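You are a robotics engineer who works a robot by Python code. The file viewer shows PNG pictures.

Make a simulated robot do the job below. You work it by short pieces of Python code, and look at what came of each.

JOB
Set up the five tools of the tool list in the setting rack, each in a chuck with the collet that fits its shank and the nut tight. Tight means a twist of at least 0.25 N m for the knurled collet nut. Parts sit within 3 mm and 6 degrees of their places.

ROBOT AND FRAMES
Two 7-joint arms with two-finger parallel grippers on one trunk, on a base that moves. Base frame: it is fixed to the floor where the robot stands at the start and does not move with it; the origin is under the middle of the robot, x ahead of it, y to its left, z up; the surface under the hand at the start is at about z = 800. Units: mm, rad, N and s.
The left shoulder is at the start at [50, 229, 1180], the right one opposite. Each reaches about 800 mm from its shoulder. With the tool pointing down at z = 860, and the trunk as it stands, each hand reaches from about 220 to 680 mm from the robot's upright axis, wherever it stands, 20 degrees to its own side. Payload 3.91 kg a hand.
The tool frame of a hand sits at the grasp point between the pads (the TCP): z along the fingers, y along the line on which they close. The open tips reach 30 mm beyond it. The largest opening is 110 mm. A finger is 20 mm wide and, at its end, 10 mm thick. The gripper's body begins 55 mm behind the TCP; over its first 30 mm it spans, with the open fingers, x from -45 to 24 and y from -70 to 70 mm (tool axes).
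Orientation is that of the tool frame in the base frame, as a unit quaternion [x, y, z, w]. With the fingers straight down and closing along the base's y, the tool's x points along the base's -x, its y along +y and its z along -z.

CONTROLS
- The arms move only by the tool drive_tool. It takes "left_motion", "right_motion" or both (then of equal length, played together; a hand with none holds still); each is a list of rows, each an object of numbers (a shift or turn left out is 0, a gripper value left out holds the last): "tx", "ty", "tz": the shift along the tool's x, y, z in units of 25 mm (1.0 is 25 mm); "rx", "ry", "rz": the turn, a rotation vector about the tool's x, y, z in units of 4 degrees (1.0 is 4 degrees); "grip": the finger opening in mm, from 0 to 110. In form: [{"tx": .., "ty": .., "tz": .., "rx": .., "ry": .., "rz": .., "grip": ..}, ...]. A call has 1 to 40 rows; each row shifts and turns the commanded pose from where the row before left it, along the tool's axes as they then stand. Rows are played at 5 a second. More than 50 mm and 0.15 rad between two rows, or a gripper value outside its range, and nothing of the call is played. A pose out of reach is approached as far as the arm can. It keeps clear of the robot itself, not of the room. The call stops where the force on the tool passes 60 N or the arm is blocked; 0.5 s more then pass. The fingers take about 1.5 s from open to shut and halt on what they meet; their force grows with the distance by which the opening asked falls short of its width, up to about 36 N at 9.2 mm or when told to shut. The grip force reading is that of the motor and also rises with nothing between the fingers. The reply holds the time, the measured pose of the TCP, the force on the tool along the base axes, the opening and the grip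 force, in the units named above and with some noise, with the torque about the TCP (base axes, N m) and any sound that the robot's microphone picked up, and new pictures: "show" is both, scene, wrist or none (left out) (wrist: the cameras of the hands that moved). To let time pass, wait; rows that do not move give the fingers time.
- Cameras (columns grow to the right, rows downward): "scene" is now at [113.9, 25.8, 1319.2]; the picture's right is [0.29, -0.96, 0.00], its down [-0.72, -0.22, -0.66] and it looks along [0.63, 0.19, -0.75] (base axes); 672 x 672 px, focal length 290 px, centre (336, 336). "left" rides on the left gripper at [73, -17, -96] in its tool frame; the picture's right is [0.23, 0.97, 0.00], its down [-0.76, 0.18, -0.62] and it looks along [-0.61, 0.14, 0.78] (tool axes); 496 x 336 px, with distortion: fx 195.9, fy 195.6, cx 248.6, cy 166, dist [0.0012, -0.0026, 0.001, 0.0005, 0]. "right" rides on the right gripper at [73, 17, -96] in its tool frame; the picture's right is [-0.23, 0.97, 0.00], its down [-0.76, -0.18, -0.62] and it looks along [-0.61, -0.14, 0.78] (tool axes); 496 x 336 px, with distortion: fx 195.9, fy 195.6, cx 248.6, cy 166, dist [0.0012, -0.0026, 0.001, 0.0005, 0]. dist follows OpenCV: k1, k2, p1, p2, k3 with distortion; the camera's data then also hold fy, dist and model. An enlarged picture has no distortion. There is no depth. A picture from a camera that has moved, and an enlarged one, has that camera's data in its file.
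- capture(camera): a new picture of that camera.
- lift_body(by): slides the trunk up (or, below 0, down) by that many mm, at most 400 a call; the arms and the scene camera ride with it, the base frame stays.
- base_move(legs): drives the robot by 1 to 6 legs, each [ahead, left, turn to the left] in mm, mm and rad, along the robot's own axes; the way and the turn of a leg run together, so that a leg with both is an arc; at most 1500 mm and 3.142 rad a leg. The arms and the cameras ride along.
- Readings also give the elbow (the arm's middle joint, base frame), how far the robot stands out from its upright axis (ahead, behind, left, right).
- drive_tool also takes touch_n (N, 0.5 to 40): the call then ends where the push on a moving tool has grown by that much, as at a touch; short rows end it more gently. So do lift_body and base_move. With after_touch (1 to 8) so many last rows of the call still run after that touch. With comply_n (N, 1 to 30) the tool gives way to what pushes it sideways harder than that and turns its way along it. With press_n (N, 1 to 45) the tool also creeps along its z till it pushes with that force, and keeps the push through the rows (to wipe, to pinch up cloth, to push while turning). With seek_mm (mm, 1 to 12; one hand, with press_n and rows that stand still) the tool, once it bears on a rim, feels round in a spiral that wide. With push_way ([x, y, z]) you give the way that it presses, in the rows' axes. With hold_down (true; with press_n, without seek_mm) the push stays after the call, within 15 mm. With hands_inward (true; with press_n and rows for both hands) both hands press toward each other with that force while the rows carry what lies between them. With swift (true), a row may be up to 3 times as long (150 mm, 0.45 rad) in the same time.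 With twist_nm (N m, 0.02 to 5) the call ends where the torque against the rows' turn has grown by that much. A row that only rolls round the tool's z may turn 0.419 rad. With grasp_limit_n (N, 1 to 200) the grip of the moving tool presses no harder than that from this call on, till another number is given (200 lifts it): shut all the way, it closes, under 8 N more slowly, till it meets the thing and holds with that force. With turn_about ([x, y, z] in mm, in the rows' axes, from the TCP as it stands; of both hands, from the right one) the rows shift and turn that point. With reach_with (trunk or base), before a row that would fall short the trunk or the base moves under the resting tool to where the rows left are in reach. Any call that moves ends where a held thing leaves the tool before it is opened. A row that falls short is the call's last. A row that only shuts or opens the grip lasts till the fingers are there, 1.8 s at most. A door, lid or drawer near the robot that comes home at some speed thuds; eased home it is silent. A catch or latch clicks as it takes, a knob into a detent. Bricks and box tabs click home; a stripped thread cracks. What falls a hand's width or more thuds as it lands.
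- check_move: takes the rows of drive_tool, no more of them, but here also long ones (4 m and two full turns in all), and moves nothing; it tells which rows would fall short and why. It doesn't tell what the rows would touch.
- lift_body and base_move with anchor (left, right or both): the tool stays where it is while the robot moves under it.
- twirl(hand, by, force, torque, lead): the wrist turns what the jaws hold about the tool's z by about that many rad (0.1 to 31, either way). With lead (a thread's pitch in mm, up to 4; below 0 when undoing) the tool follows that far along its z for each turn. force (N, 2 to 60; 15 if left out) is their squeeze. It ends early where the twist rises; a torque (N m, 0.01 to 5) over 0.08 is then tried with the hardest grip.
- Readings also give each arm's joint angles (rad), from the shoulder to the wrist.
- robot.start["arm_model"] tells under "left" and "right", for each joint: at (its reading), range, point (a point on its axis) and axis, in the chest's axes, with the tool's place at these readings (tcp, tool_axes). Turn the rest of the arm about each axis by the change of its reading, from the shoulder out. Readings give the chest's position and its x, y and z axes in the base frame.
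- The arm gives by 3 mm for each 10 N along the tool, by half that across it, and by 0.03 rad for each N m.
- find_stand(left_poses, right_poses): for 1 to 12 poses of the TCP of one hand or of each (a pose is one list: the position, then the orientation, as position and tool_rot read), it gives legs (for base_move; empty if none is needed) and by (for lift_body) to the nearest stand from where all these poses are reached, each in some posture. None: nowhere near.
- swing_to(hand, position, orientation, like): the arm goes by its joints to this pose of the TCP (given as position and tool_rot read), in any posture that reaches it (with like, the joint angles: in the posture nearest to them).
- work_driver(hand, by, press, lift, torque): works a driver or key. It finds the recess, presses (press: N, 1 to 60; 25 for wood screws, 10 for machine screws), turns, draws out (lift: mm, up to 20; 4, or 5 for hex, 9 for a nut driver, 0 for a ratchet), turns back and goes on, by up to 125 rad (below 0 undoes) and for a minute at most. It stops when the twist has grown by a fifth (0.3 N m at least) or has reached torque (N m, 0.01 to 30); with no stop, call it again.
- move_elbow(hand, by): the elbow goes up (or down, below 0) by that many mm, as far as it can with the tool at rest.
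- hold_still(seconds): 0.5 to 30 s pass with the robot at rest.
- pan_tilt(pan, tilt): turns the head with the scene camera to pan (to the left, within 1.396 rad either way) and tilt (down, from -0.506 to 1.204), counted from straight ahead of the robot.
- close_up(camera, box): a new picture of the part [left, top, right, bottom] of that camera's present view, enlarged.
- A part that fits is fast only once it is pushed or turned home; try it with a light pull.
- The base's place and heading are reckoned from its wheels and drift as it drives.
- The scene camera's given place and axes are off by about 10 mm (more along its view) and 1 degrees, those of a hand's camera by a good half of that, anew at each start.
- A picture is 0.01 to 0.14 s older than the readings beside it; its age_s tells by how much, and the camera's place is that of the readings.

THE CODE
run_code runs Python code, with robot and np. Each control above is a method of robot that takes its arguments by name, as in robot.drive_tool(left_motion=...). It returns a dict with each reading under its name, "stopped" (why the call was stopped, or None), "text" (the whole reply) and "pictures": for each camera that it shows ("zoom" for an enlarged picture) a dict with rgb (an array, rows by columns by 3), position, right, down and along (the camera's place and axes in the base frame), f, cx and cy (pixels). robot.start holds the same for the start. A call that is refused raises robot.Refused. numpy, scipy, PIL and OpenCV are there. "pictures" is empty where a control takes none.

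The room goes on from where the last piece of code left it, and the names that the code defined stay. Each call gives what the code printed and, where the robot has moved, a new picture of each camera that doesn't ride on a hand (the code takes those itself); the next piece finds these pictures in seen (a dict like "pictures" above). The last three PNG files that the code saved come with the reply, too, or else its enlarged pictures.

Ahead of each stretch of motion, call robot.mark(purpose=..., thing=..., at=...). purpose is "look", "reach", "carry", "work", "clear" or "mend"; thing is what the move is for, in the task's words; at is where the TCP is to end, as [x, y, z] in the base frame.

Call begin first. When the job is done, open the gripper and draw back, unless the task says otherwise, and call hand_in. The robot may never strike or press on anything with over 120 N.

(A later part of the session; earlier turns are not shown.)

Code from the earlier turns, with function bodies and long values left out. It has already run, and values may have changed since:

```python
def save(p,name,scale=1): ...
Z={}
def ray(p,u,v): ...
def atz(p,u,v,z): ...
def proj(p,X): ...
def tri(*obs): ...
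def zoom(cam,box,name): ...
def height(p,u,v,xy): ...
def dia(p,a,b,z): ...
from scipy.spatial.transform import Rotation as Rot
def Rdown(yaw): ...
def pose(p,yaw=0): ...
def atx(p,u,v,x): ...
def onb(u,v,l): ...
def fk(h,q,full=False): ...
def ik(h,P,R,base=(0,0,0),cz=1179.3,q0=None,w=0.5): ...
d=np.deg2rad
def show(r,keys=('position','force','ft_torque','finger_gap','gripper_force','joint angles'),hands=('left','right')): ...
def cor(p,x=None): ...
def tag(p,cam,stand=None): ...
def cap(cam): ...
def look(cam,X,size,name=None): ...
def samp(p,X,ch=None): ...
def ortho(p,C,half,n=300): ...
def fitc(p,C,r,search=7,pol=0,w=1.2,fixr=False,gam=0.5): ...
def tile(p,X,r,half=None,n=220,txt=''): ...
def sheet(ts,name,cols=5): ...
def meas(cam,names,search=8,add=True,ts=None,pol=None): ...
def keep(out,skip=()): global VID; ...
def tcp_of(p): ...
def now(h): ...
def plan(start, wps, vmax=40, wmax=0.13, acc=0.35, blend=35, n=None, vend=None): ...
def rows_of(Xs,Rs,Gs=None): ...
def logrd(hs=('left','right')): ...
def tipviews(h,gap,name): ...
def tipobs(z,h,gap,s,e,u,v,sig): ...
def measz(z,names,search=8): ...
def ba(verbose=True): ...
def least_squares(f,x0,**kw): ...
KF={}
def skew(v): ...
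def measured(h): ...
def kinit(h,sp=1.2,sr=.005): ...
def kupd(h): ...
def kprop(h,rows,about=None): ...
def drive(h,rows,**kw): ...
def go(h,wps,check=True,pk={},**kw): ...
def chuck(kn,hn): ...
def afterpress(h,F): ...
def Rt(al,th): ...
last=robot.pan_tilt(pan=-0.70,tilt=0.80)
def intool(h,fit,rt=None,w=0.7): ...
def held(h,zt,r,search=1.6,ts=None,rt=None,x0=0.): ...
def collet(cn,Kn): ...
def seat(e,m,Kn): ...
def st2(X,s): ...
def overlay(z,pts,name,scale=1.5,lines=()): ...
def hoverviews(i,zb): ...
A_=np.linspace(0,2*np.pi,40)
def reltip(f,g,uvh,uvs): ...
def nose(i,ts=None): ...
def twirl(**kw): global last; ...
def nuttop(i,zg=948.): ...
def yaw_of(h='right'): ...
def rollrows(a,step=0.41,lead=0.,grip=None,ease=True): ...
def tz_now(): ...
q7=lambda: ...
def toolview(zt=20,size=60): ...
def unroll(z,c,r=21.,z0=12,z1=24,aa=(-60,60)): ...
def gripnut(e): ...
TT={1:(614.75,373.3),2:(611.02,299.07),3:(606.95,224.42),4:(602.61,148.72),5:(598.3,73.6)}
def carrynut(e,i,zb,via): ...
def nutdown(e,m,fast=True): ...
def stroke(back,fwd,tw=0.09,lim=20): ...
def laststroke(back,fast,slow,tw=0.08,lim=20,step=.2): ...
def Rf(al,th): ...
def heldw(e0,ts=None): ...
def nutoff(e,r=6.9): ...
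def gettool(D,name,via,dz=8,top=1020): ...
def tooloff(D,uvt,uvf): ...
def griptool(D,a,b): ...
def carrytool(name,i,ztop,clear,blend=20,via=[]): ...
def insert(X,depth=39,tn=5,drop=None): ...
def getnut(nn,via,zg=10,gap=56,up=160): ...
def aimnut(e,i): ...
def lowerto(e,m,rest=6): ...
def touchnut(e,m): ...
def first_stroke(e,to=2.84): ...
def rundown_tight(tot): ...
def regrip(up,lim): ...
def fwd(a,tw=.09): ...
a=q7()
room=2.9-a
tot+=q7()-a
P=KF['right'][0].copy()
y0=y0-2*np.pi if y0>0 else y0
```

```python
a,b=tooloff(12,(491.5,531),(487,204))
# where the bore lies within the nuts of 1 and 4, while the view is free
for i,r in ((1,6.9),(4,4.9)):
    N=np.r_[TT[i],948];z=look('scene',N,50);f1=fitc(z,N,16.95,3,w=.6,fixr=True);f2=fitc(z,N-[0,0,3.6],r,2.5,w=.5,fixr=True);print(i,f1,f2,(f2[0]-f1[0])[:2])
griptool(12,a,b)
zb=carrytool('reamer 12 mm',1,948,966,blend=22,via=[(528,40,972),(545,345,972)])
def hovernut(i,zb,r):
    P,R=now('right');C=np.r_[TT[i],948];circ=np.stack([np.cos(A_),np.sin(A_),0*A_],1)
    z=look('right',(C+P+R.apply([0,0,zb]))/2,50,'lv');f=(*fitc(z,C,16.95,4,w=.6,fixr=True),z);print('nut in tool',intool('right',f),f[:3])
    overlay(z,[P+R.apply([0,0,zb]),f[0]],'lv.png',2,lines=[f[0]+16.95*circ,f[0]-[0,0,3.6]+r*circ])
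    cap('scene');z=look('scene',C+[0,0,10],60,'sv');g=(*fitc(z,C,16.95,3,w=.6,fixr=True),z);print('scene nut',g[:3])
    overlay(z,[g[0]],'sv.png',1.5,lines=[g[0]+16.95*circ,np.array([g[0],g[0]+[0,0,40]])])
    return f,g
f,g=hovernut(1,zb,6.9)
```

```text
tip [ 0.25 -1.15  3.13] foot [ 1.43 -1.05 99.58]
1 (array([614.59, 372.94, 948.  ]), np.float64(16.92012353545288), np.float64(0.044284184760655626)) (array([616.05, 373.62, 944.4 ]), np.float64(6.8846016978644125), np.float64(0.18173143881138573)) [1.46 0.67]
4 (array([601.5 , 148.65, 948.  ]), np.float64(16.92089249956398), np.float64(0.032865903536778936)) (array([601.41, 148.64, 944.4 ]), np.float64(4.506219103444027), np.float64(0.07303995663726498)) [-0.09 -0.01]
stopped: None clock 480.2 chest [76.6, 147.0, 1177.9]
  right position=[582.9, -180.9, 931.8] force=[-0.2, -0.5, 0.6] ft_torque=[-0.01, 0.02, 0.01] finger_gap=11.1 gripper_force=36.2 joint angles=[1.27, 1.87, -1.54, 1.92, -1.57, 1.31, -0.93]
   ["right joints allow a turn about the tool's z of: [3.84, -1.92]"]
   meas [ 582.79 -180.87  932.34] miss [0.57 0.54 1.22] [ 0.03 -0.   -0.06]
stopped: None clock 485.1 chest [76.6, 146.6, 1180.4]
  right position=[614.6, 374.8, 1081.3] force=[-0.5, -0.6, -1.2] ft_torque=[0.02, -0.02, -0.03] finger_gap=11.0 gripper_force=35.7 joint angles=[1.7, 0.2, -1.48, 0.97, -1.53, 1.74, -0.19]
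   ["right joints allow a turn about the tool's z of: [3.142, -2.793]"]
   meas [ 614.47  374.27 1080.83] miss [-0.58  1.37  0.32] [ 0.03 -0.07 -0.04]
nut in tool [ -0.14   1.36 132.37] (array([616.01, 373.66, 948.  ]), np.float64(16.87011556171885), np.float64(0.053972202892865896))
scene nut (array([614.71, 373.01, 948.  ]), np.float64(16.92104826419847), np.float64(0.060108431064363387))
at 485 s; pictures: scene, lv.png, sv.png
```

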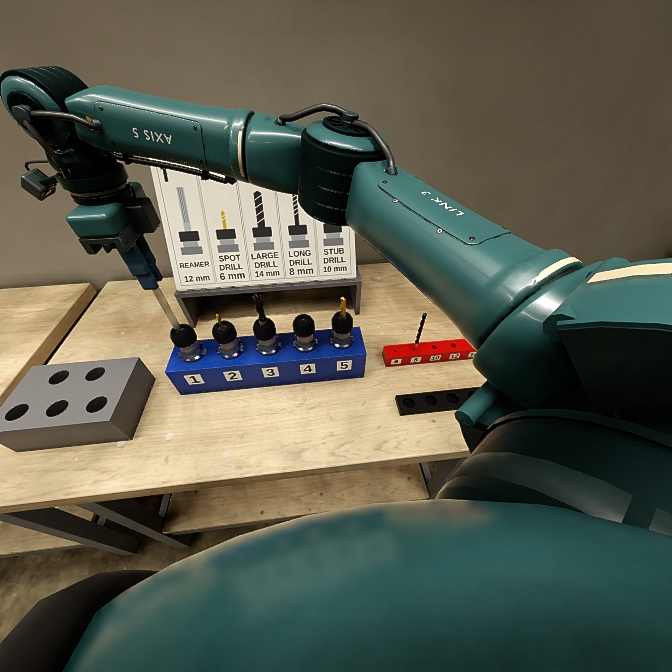

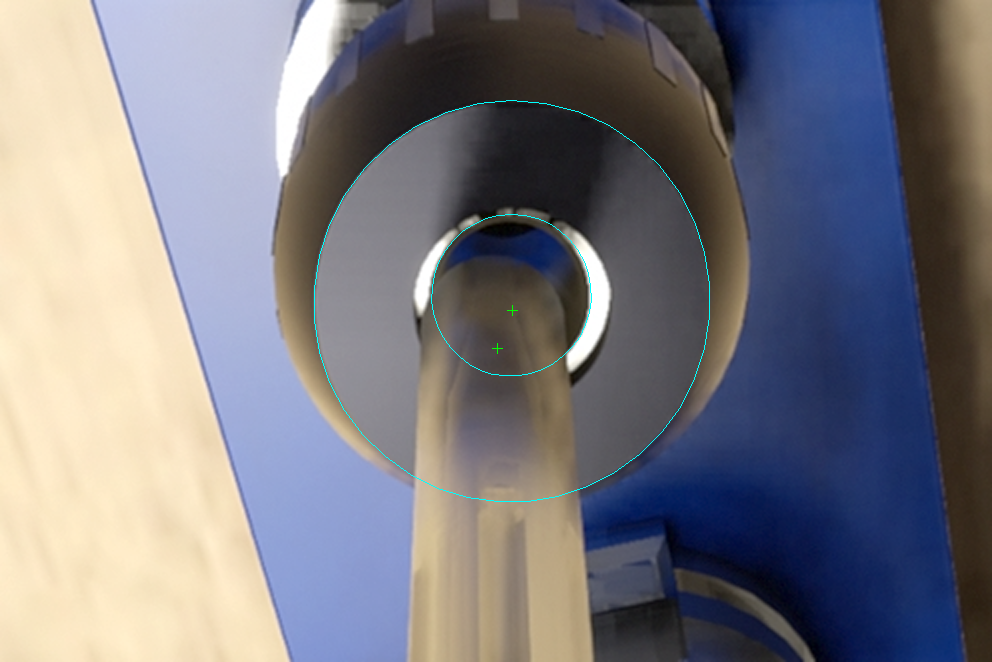

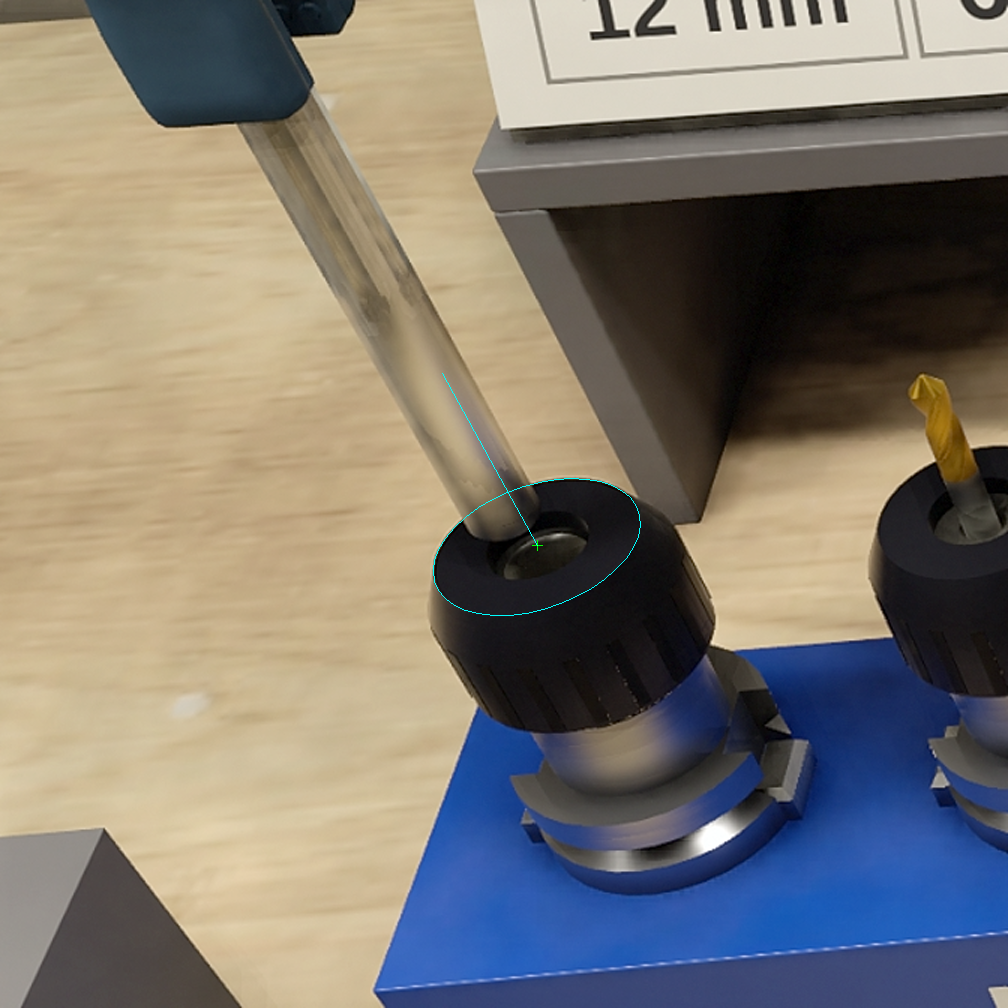

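```python
X=reltip(f,g,(494,323),(503,515.5))
assert np.abs(X[:2]).max()<3.5
z0,dep=insert(X+[0,0,3.6])
overlay(look('right',np.r_[TT[1],950],60,'lv'),[],'lv.png',1.5);cap('scene');overlay(look('scene',np.r_[TT[1],965],80,'sv'),[],'sv.png',1)
```

```text
end rel. to bore [-1.03  2.24  8.67] [0.0, 0.0] in tool [  2.05   0.21 123.7 ]
stopped: stopped in row 15 (right hand): the force on the tool changed by as much as was asked; the commanded pose now lies on the row's line, as far along as the tool got clock 488.7 chest [76.3, 146.6, 1180.4]
  right position=[614.9, 370.8, 1033.8] force=[-1.6, 0.0, 0.8] ft_torque=[0.05, 0.1, 0.0] finger_gap=11.0 gripper_force=35.9 joint angles=[1.62, 0.23, -1.51, 1.02, -1.56, 1.66, -0.18]
   ["right joints allow a turn about the tool's z of: [3.142, -2.793]", "stopped in row 15 (right hand): the force on the tool changed by as much as was asked; the commanded pose now lies on the row's line, as far along as the tool got"]
   meas [ 616.23  369.88 1033.65] miss [ 0.53 -1.64  4.26] [ 0.3   0.32 -0.01]
depth 34.90763462832706
at 489 s; pictures: scene, lv.png, sv.png
```

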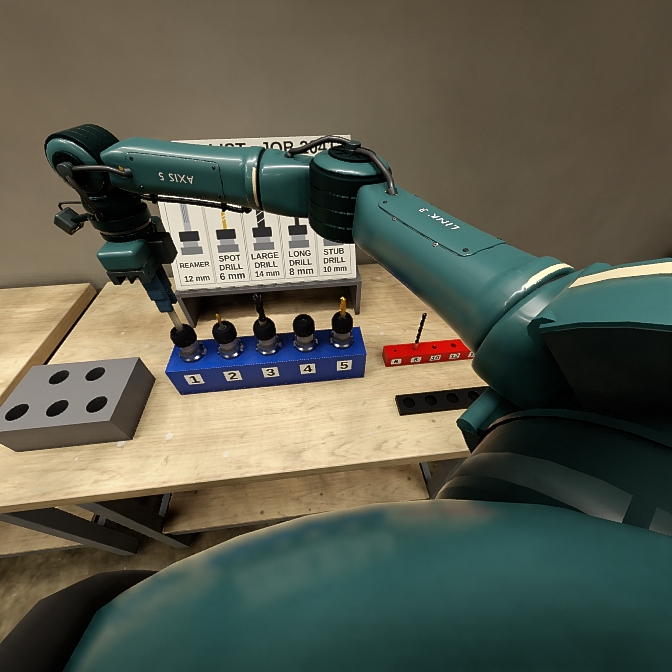

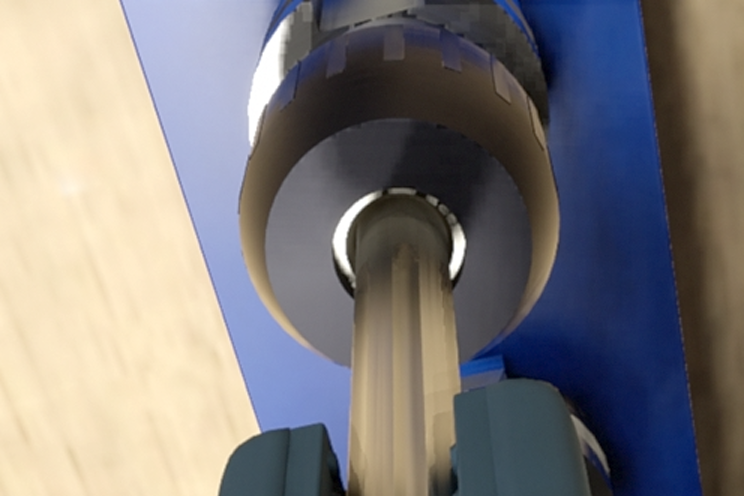

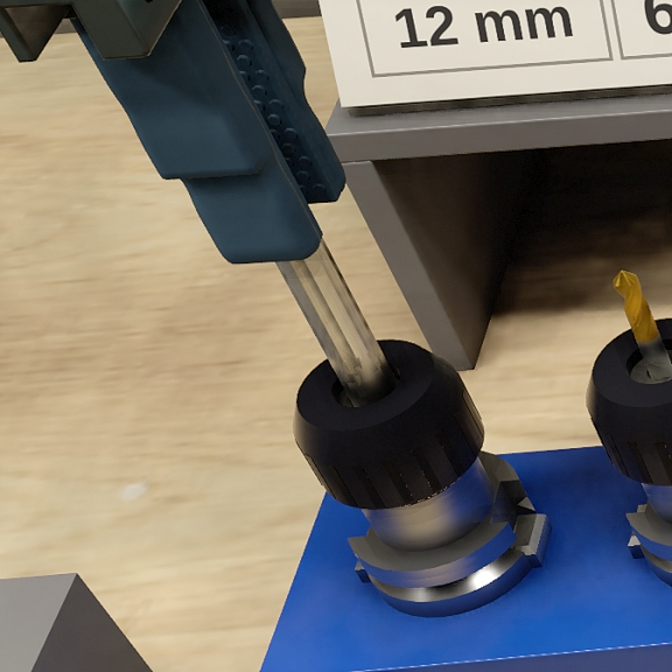

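```python
ZGP=20.
def lean(G,al,th): R=Rf(d(al),d(th));return np.array(G,float)-R.apply([0,0,ZGP]),R
def lean_path(ax,al,th,z1,zg=932.5,gap=56):
    P,R=KF['right'][:2];G0=P+R.apply([0,0,ZGP]);y0=np.rad2deg(yaw_of())+180
    u=np.linspace(0,1,15);s=lambda x:np.clip(x,0,1)**2*(3-2*np.clip(x,0,1))
    Xs=[];Rs=[]
    for t in u:
        k=s(t/.72);zz=G0[2]+(zg-G0[2])*s(t)**1.7
        if th*k<27: assert zz>z1,(t,zz)
        xy=G0[:2]+(np.array(ax)-G0[:2])*k
        p,r=lean([xy[0],xy[1],zz],y0+(al-y0)*s(t/.85),th*k);Xs.append(p);Rs.append(r)
    Xs[0],Rs[0]=P,R
    return rows_of(np.array(Xs),Rs,[gap]*len(Xs))
def arc(P,R,ax,ang,n,lead=1.5):
    c=np.r_[ax,0];Xs=[];Rs=[]
    for t in np.linspace(0,1,n+1):
        Q=Rot.from_euler('z',-ang*t);Xs.append(Q.apply(P-c)+c-[0,0,lead*ang*t/2/np.pi]);Rs.append(Q*R)
    return rows_of(np.array(Xs),Rs)
ax1=np.array([615.6,372.6])
rows=lean_path(ax1,33,35,965)
print([round(float(np.deg2rad(4)*np.linalg.norm([r['rx'],r['ry'],r['rz']])),3) for r in rows],[round(25*float(np.linalg.norm([r['tx'],r['ty'],r['tz']]))) for r in rows])
print(robot.check_move(right_motion=rows+arc(*lean(np.r_[ax1,932.5],33,35),ax1,1.5,14))['text'])
```

```text
[0.025, 0.069, 0.103, 0.127, 0.142, 0.147, 0.143, 0.129, 0.107, 0.078, 0.049, 0.015, 0.0, 0.0] [0, 1, 2, 4, 6, 7, 9, 10, 11, 11, 10, 8, 5, 2]
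every row is in reach
at 489 s; pictures: scene
```

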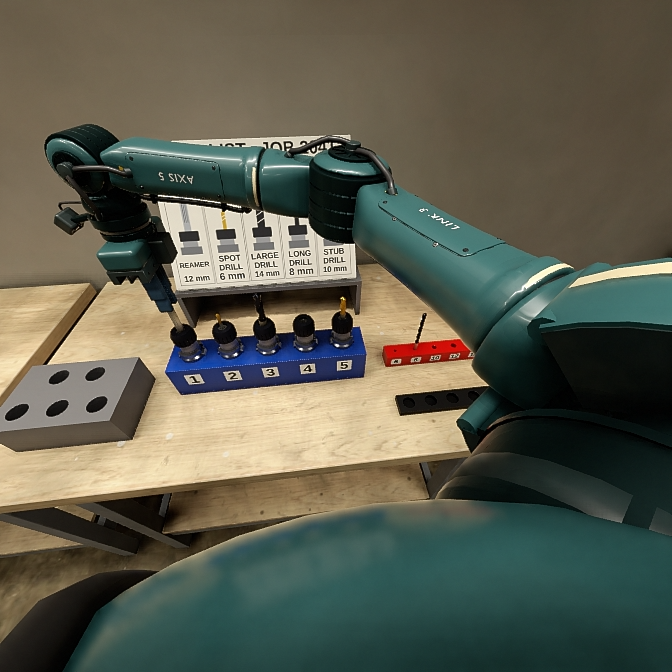

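```python
robot.mark(purpose='reach',thing='collet nut',at=list(lean(np.r_[ax1,932.5],33,35)[0]))
drive('right',[dict(grip=40)])
drive('right',lean_path(ax1,33,35,965,gap=54))
def nutaxis(i,name='lv'):
    P,R=now('right');N=np.r_[TT[i],948];z=look('right',N,70,name);f=(*fitc(z,N,16.95,4,w=.6),z);m=intool('right',f,16.95)
    overlay(z,[],name+'.png',2,lines=[f[0]+f[1]*np.stack([np.cos(A_),np.sin(A_),0*A_],1)])
    off=R.apply(m-[0,0,ZGP]);print('nut top from the grip point',off,f[1:3]);return m,off
m,off=nutaxis(1)
cap('scene');overlay(look('scene',np.r_[TT[1],975],130,'sv'),[],'sv.png',1.3)
```

```text
stopped: None clock 489.4 chest [76.5, 146.6, 1180.4]
  right position=[614.8, 370.5, 1033.6] force=[0.4, -0.1, 0.1] ft_torque=[-0.05, -0.02, -0.01] finger_gap=39.8 gripper_force=0.1 joint angles=[1.62, 0.23, -1.51, 1.03, -1.57, 1.65, -0.18]
   ["right joints allow a turn about the tool's z of: [3.142, -2.793]"]
stopped: None clock 492.5 chest [76.5, 146.6, 1180.5]
  right position=[606.3, 365.9, 948.0] force=[0.3, -0.1, -0.4] ft_torque=[0.0, 0.01, -0.03] finger_gap=54.1 gripper_force=0.1 joint angles=[1.4, 0.48, -1.58, 1.66, -2.32, 1.27, 1.26]
   ["right joints allow a turn about the tool's z of: [2.269, -4.712]"]
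   meas [606.6  365.41 948.2 ] miss [ 0.62 -0.95 -0.68] [ 0.04 -0.02 -0.21]
nut top from the grip point [ 0.21  1.97 16.16] (np.float64(16.985696496329062), np.float64(0.06227289792882737))
at 493 s; pictures: scene, lv.png, sv.png
```

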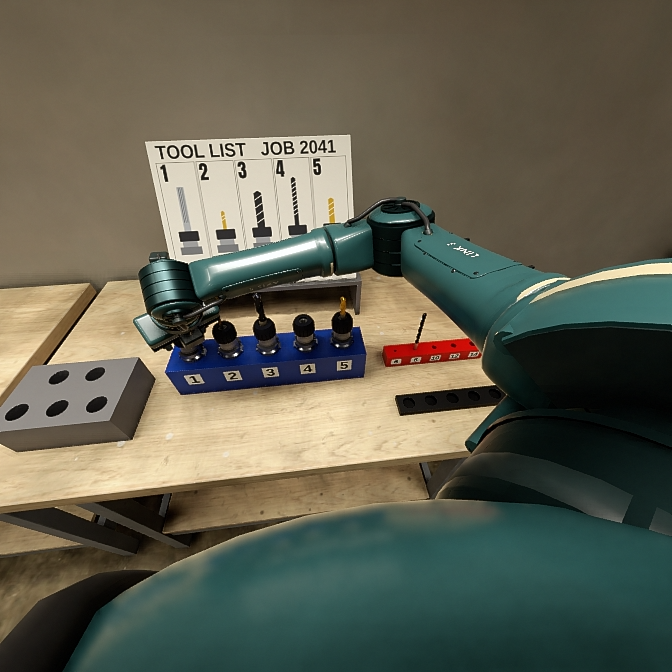

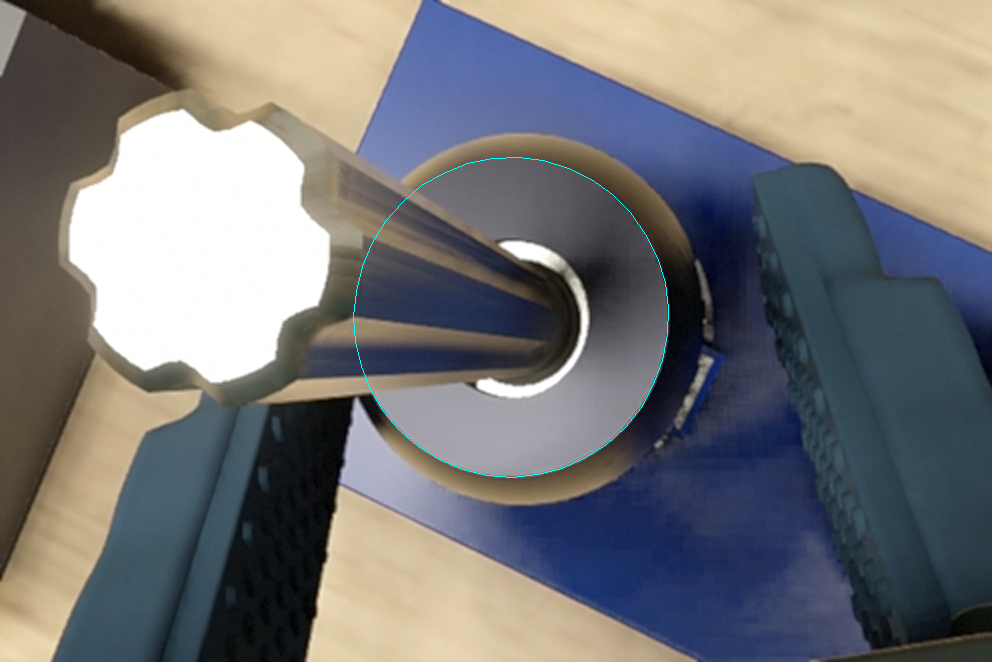

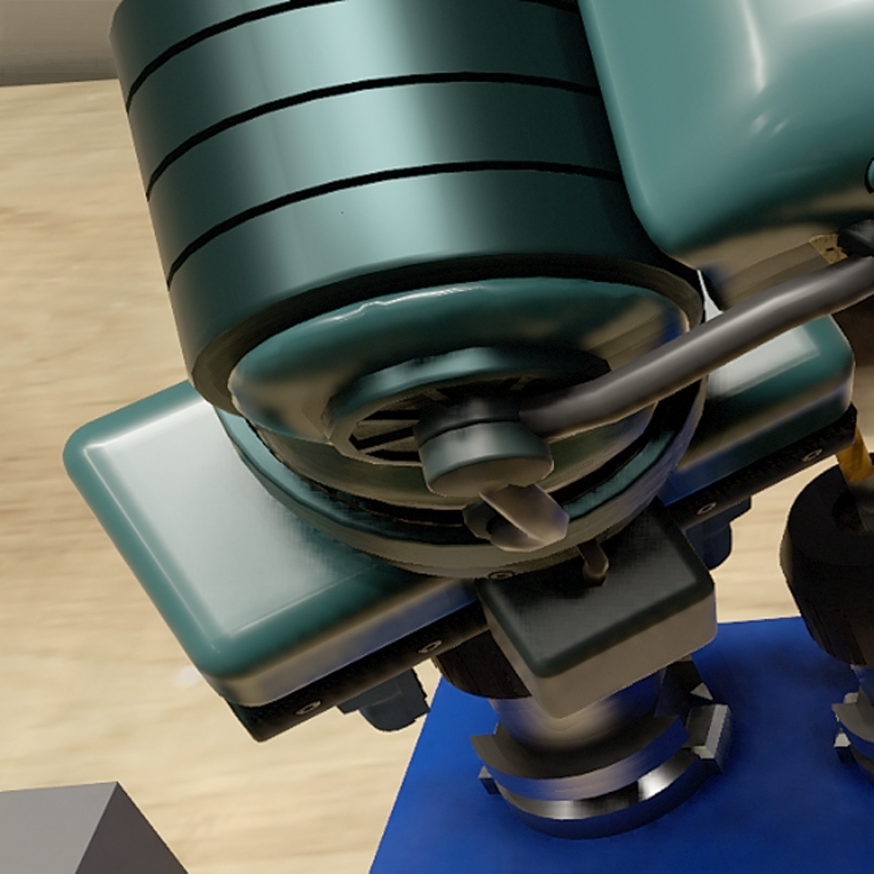

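```python
def leangrip(i,off):
    t=KF['right'][1].inv().apply([off[0]*.9,off[1]*.9,0])/25
    drive('right',[dict(tx=float(t[0]),ty=float(t[1]),tz=float(t[2]),grip=48),dict(grip=0)],grasp_limit_n=200)
    return nutaxis(i)
def axis_torque(m):
    R=KF['right'][1];return tz_now()+np.cross(-R.apply(m),last['right_force'])[2]
def swing(m,ang,n,tw):
    P,R=KF['right'][:2];ax=(P+R.apply(m))[:2];r0=measured('right')[1]
    drive('right',arc(P,R,ax,ang,n),twist_nm=tw)
    if last['stopped']: kinit('right',1,.005)
    a=-(measured('right')[1]*r0.inv()).as_rotvec()[2];print('swung',round(a,3),'torque about the axis',round(axis_torque(m),3));return a
robot.mark(purpose='work',thing='collet nut',at=list(lean(np.r_[ax1,932.5],-45,35)[0]))
m,off=leangrip(1,off);za=Z['lv']
sw=swing(m,1.0,11,0.55)
m,off=nutaxis(1)
```

```text
stopped: None clock 493.2 chest [76.4, 146.3, 1180.4]
  right position=[606.7, 366.3, 948.9] force=[-0.3, -1.9, 0.2] ft_torque=[-0.03, -0.02, -0.02] finger_gap=40.9 gripper_force=36.1 joint angles=[1.4, 0.47, -1.58, 1.66, -2.32, 1.27, 1.26]
   ["right joints allow a turn about the tool's z of: [2.269, -4.712]"]
   meas [606.77 366.66 948.18] miss [ 0.36 -1.12 -0.26] [-0.03 -0.04 -0.22]
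nut top from the grip point [ 0.28  0.22 17.08] (np.float64(16.978550615204504), np.float64(0.0731730669413842))
stopped: None clock 495.7 chest [77.5, 147.1, 1177.6]
  right position=[604.2, 380.0, 947.9] force=[1.3, 1.5, 0.6] ft_torque=[0.02, -0.09, 0.34] finger_gap=40.9 gripper_force=35.8 joint angles=[1.38, 0.09, -1.52, 1.19, -2.31, 1.8, 1.99]
   ["right joints allow a turn about the tool's z of: [1.222, -5.061]"]
   meas [604.74 379.37 947.79] miss [-0.89  0.5  -0.32] [ 0.04 -0.01  0.75]
swung 0.983 torque about the axis -22.162
nut top from the grip point [ 0.35 -0.08 16.83] (np.float64(16.978366569176863), np.float64(0.08091625098293723))
at 496 s; pictures: scene, lv.png
```

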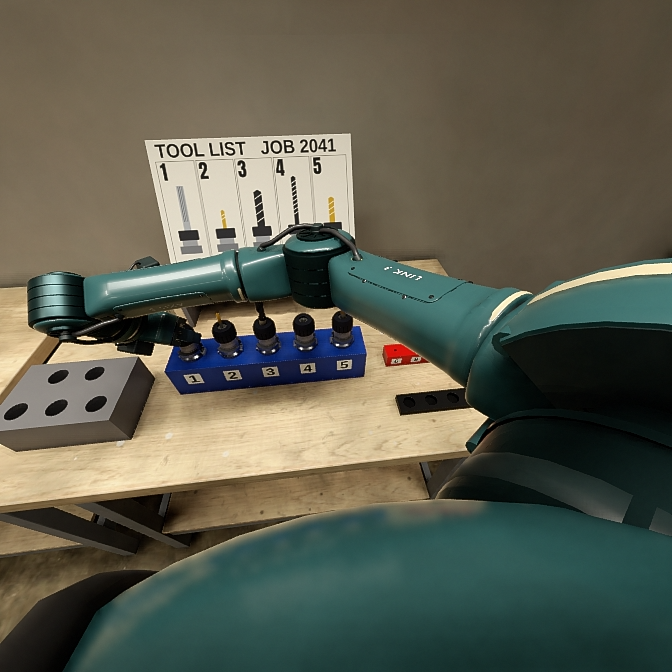

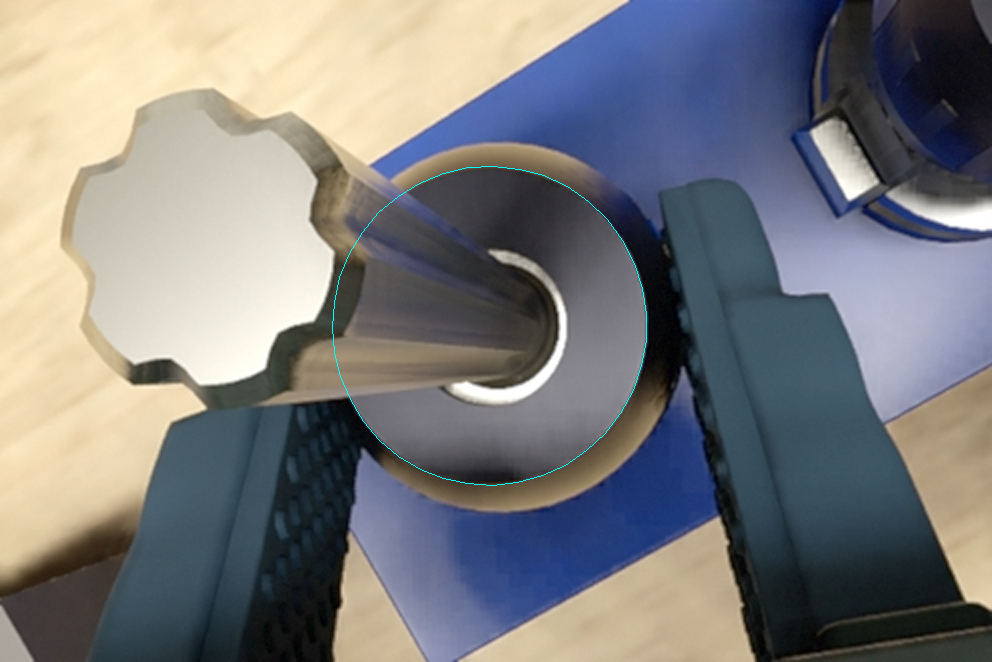

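```python
def axis_torque(m):
    R=KF['right'][1];return tz_now()+np.cross(-R.apply(m)/1000,last['right_force'])[2]
sw+=swing(m,.38,7,0.35)
m,off=nutaxis(1)
```

```text
stopped: None clock 497.6 chest [76.9, 145.6, 1181.5]
  right position=[607.1, 383.3, 948.5] force=[1.1, 0.7, -0.4] ft_torque=[-0.07, 0.04, 0.43] finger_gap=40.9 gripper_force=35.7 joint angles=[1.4, -0.08, -1.52, 0.83, -2.23, 1.87, 2.18]
   ["right joints allow a turn about the tool's z of: [0.873, -5.236]"]
   meas [607.66 382.71 948.09] miss [-0.37  0.08  0.14] [-0.08 -0.06  0.5 ]
swung 0.384 torque about the axis 0.415
nut top from the grip point [ 0.26 -0.18 16.87] (np.float64(16.984159414901125), np.float64(0.07354792461257612))
at 498 s; pictures: scene, lv.png
```

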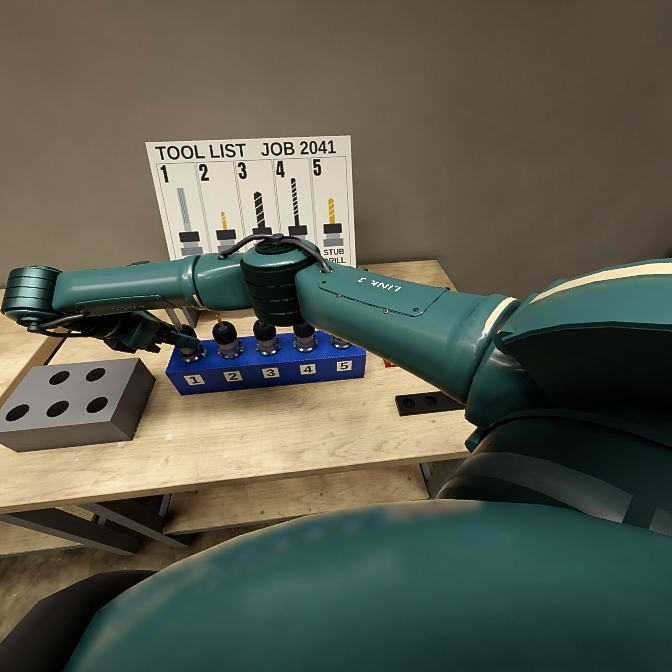

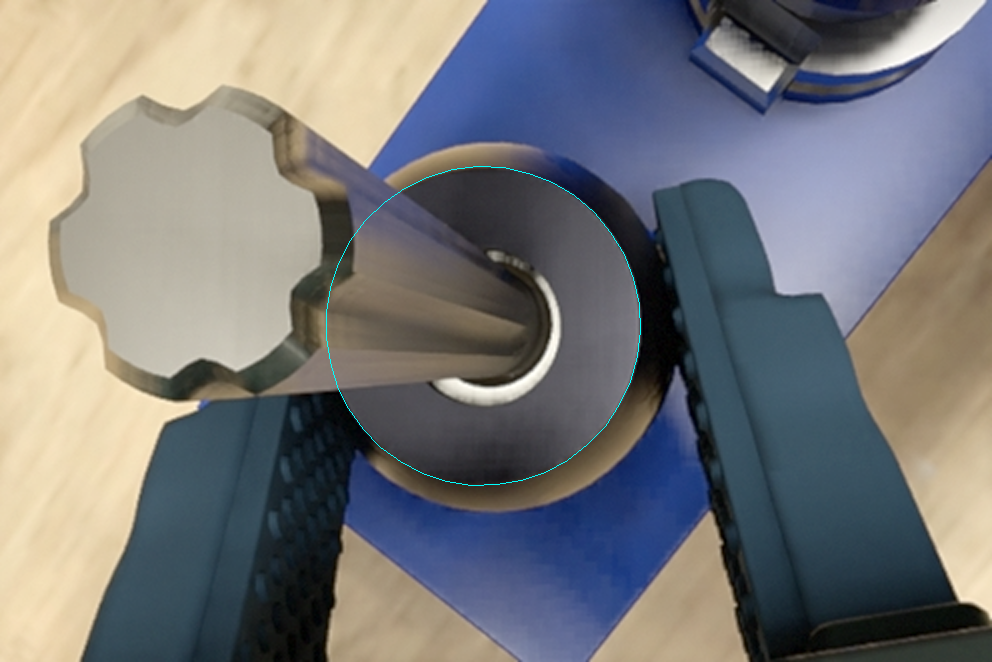

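```python
P,R=KF['right'][:2];W1=P+R.apply([0,0,-75])
robot.mark(purpose='clear',thing='collet nut',at=list(W1))
drive('right',[dict(grip=54)])
gettool(8,'long drill 8 mm',[(W1,R,None),((540,350,1088),Rf(d(-22),d(20)),None)],dz=2,top=1075)
cap('scene');overlay(look('scene',np.r_[TT[2],965],200,'sv'),[],'sv.png',1)
```

```text
stopped: None clock 498.1 chest [76.8, 145.7, 1181.5]
  right position=[607.2, 383.4, 948.4] force=[0.1, -0.4, 0.3] ft_torque=[0.01, 0.0, -0.01] finger_gap=53.8 gripper_force=0.1 joint angles=[1.4, -0.09, -1.52, 0.82, -2.23, 1.87, 2.18]
   ["right joints allow a turn about the tool's z of: [0.873, -5.236]"]
stopped: None clock 503.7 chest [77.2, 145.8, 1177.1]
  right position=[588.9, -91.4, 941.0] force=[-0.1, -0.3, 0.0] ft_torque=[0.01, -0.01, 0.03] finger_gap=26.4 gripper_force=0.0 joint angles=[1.56, 1.69, -1.72, 2.01, -1.63, 1.43, -0.66]
   ["right joints allow a turn about the tool's z of: [3.665, -2.269]"]
   meas [588.5  -92.6  940.92] miss [-0.2  -1.16  1.44] [0.08 0.02 0.12]
at 504 s; pictures: scene, lv.png, sv.png
```

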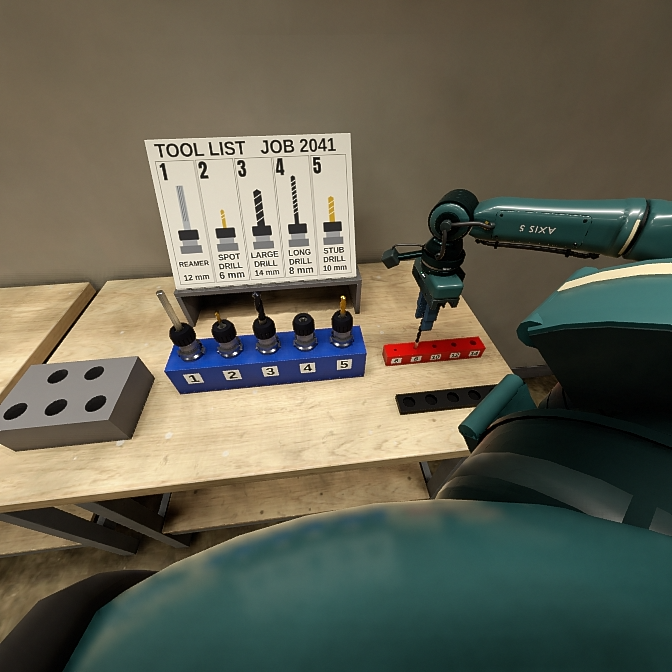

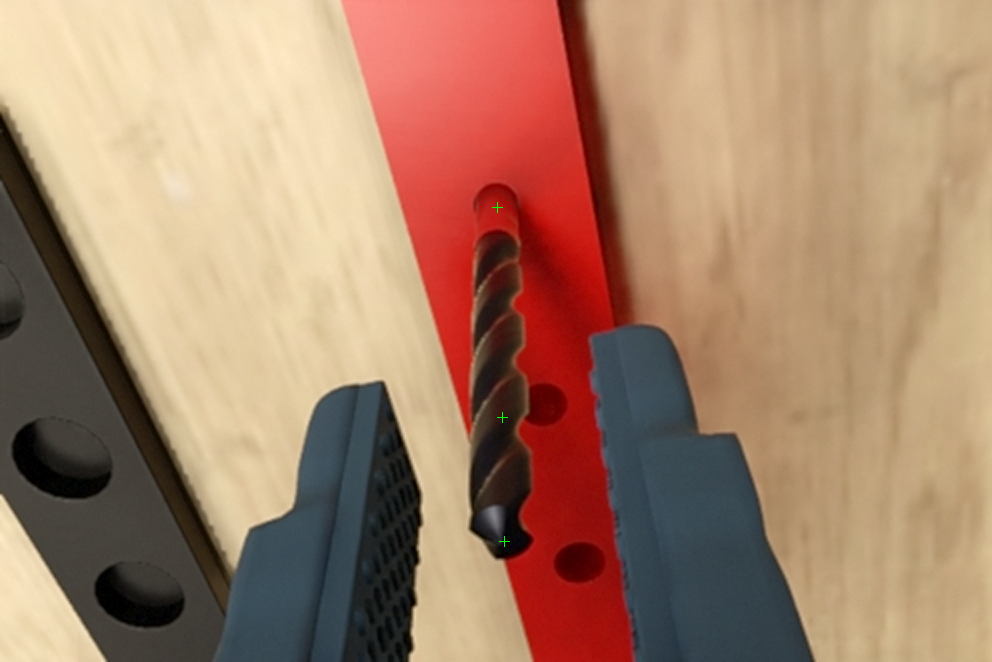

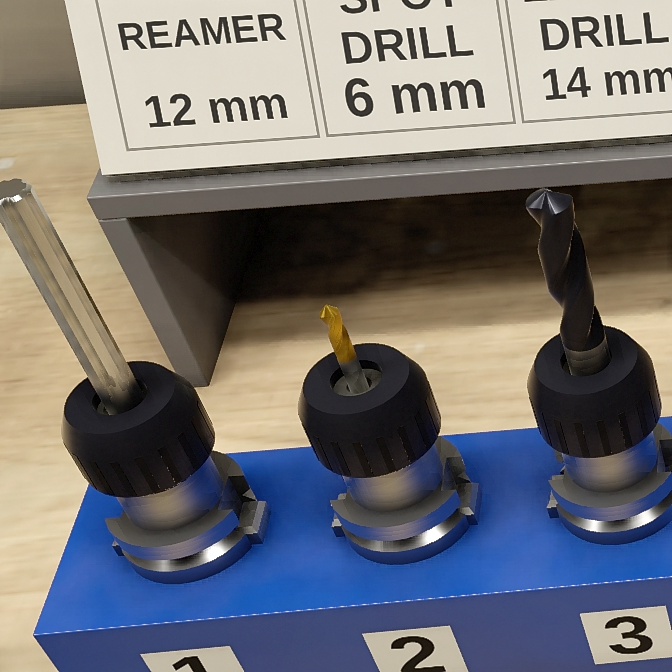

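```python
a,b=tooloff(8,(501,542),(496,204));griptool(8,a,b)
zb=carrytool('long drill 8 mm',4,948,964,blend=70,via=[(545,30,970),(552,125,972)])
f,g=hovernut(4,zb,4.9)
```

```text
tip [-1.03 -0.68  3.37] foot [  0.74  -0.07 108.85]
stopped: None clock 504.4 chest [77.1, 145.8, 1177.1]
  right position=[588.9, -91.5, 940.9] force=[0.6, -0.6, -0.5] ft_torque=[0.0, 0.01, -0.01] finger_gap=6.9 gripper_force=36.6 joint angles=[1.56, 1.69, -1.72, 2.01, -1.64, 1.43, -0.65]
   ["right joints allow a turn about the tool's z of: [3.665, -2.269]"]
stopped: None clock 507.6 chest [76.3, 146.1, 1178.7]
  right position=[600.6, 148.4, 1089.3] force=[0.0, 0.8, -0.9] ft_torque=[0.03, -0.03, -0.02] finger_gap=6.8 gripper_force=35.9 joint angles=[1.71, 0.95, -1.44, 1.77, -1.44, 1.79, -0.13]
   ["right joints allow a turn about the tool's z of: [3.142, -2.793]"]
   meas [ 601.03  147.06 1088.6 ] miss [-1.88 -1.26 -0.8 ] [0.06 0.02 0.14]
nut in tool [  0.85   1.7  139.89] (array([602.91, 146.55, 948.  ]), np.float64(16.946921943844465), np.float64(0.062142860874242305))
scene nut (array([601.55, 148.57, 948.  ]), np.float64(16.923720375427266), np.float64(0.05435774590790989))
at 508 s; pictures: scene, lv.png, sv.png
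```

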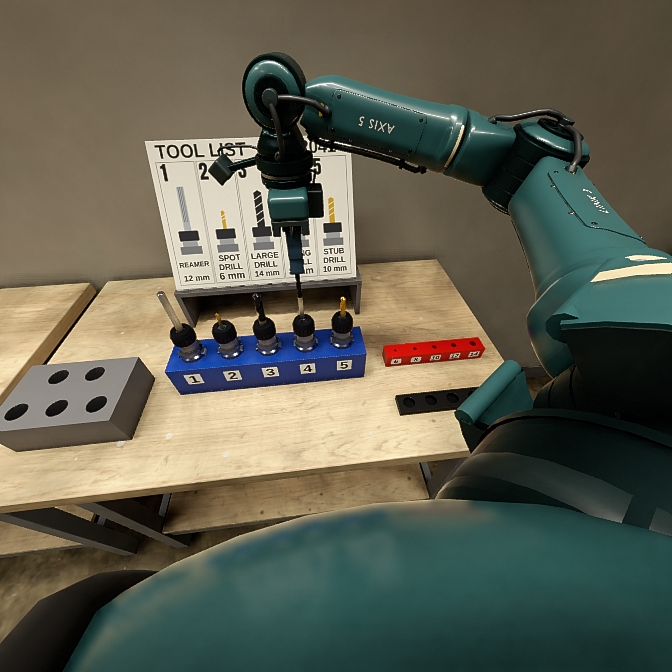

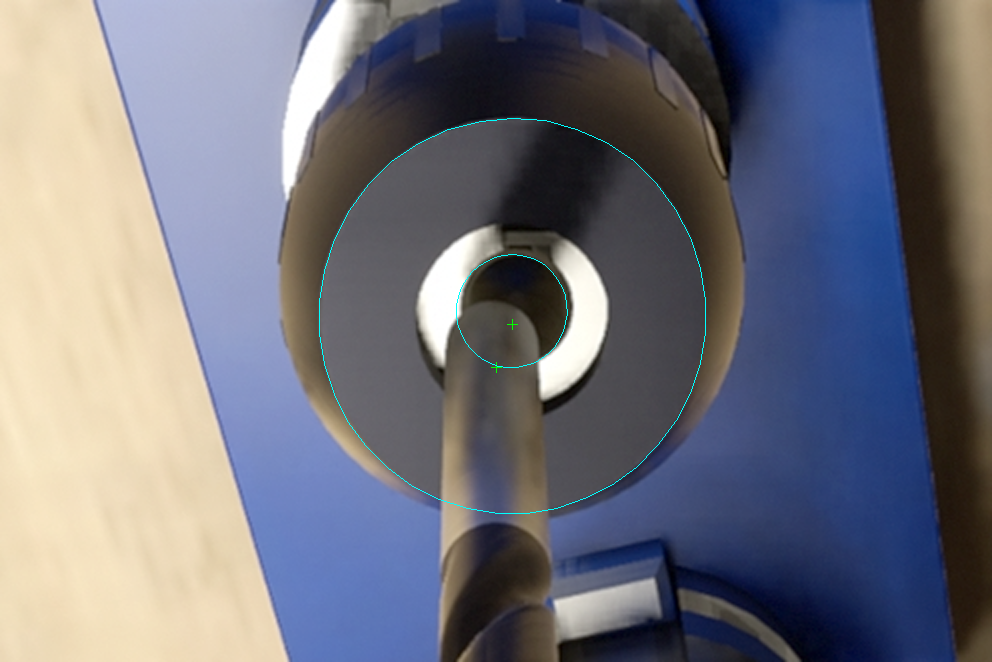

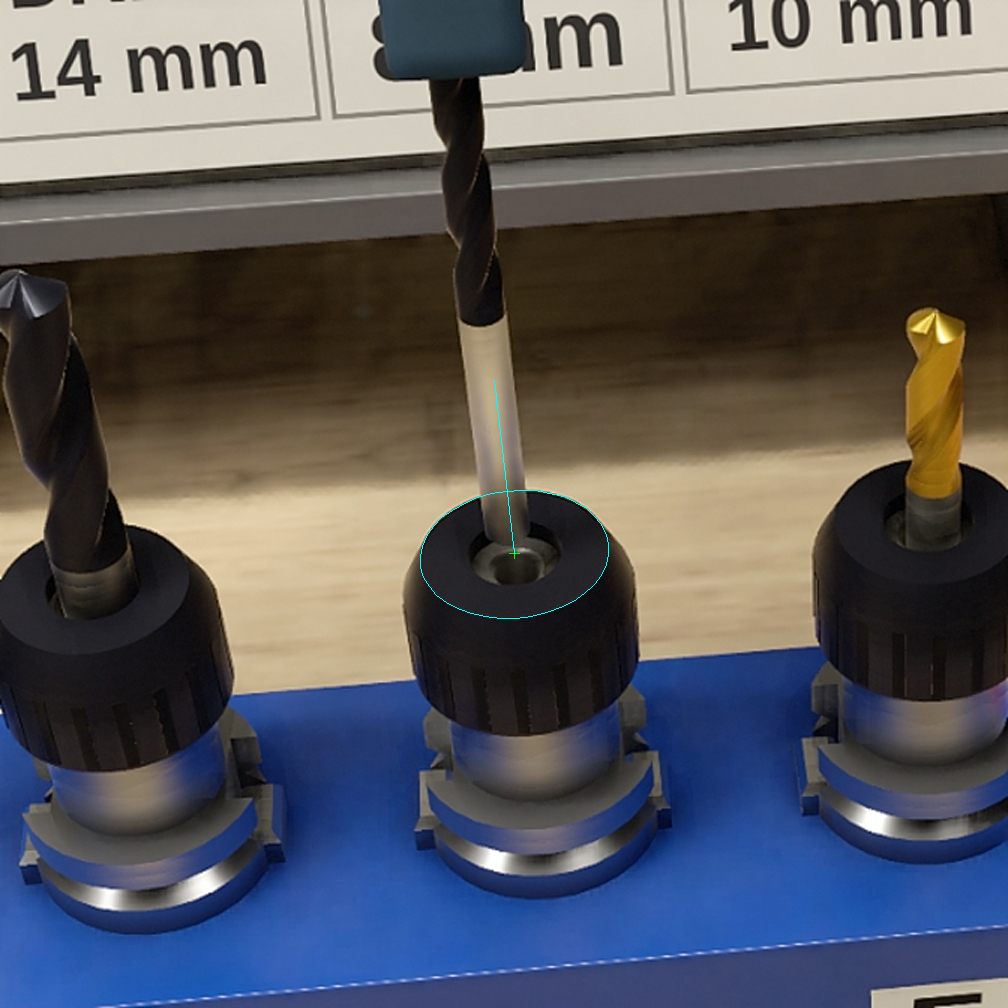

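```python
X=reltip(f,g,(492,346),(507,531))-KF['right'][1].apply([0,.25,0])
assert np.abs(X[:2]).max()<3.5
z0,dep=insert(X+[0,0,3.6])
overlay(look('right',np.r_[TT[4],950],60,'lv'),[],'lv.png',1.5);cap('scene');overlay(look('scene',np.r_[TT[4],965],80,'sv'),[],'sv.png',1)
```

```text
end rel. to bore [-1.61  0.93  6.98] [0.0, 0.0] in tool [  1.69   0.02 132.92]
stopped: None clock 510.6 chest [76.0, 146.1, 1178.8]
  right position=[602.6, 148.8, 1042.3] force=[-0.7, -1.0, 4.4] ft_torque=[-0.06, 0.03, 0.01] finger_gap=6.8 gripper_force=35.8 joint angles=[1.62, 0.97, -1.47, 1.8, -1.51, 1.7, -0.14]
   ["right joints allow a turn about the tool's z of: [3.142, -2.793]"]
   meas [ 603.54  147.85 1042.24] miss [-0.37  1.05  2.68] [0.06 0.04 0.08]
depth 35.78566400519344
at 511 s; pictures: scene, lv.png, sv.png
```

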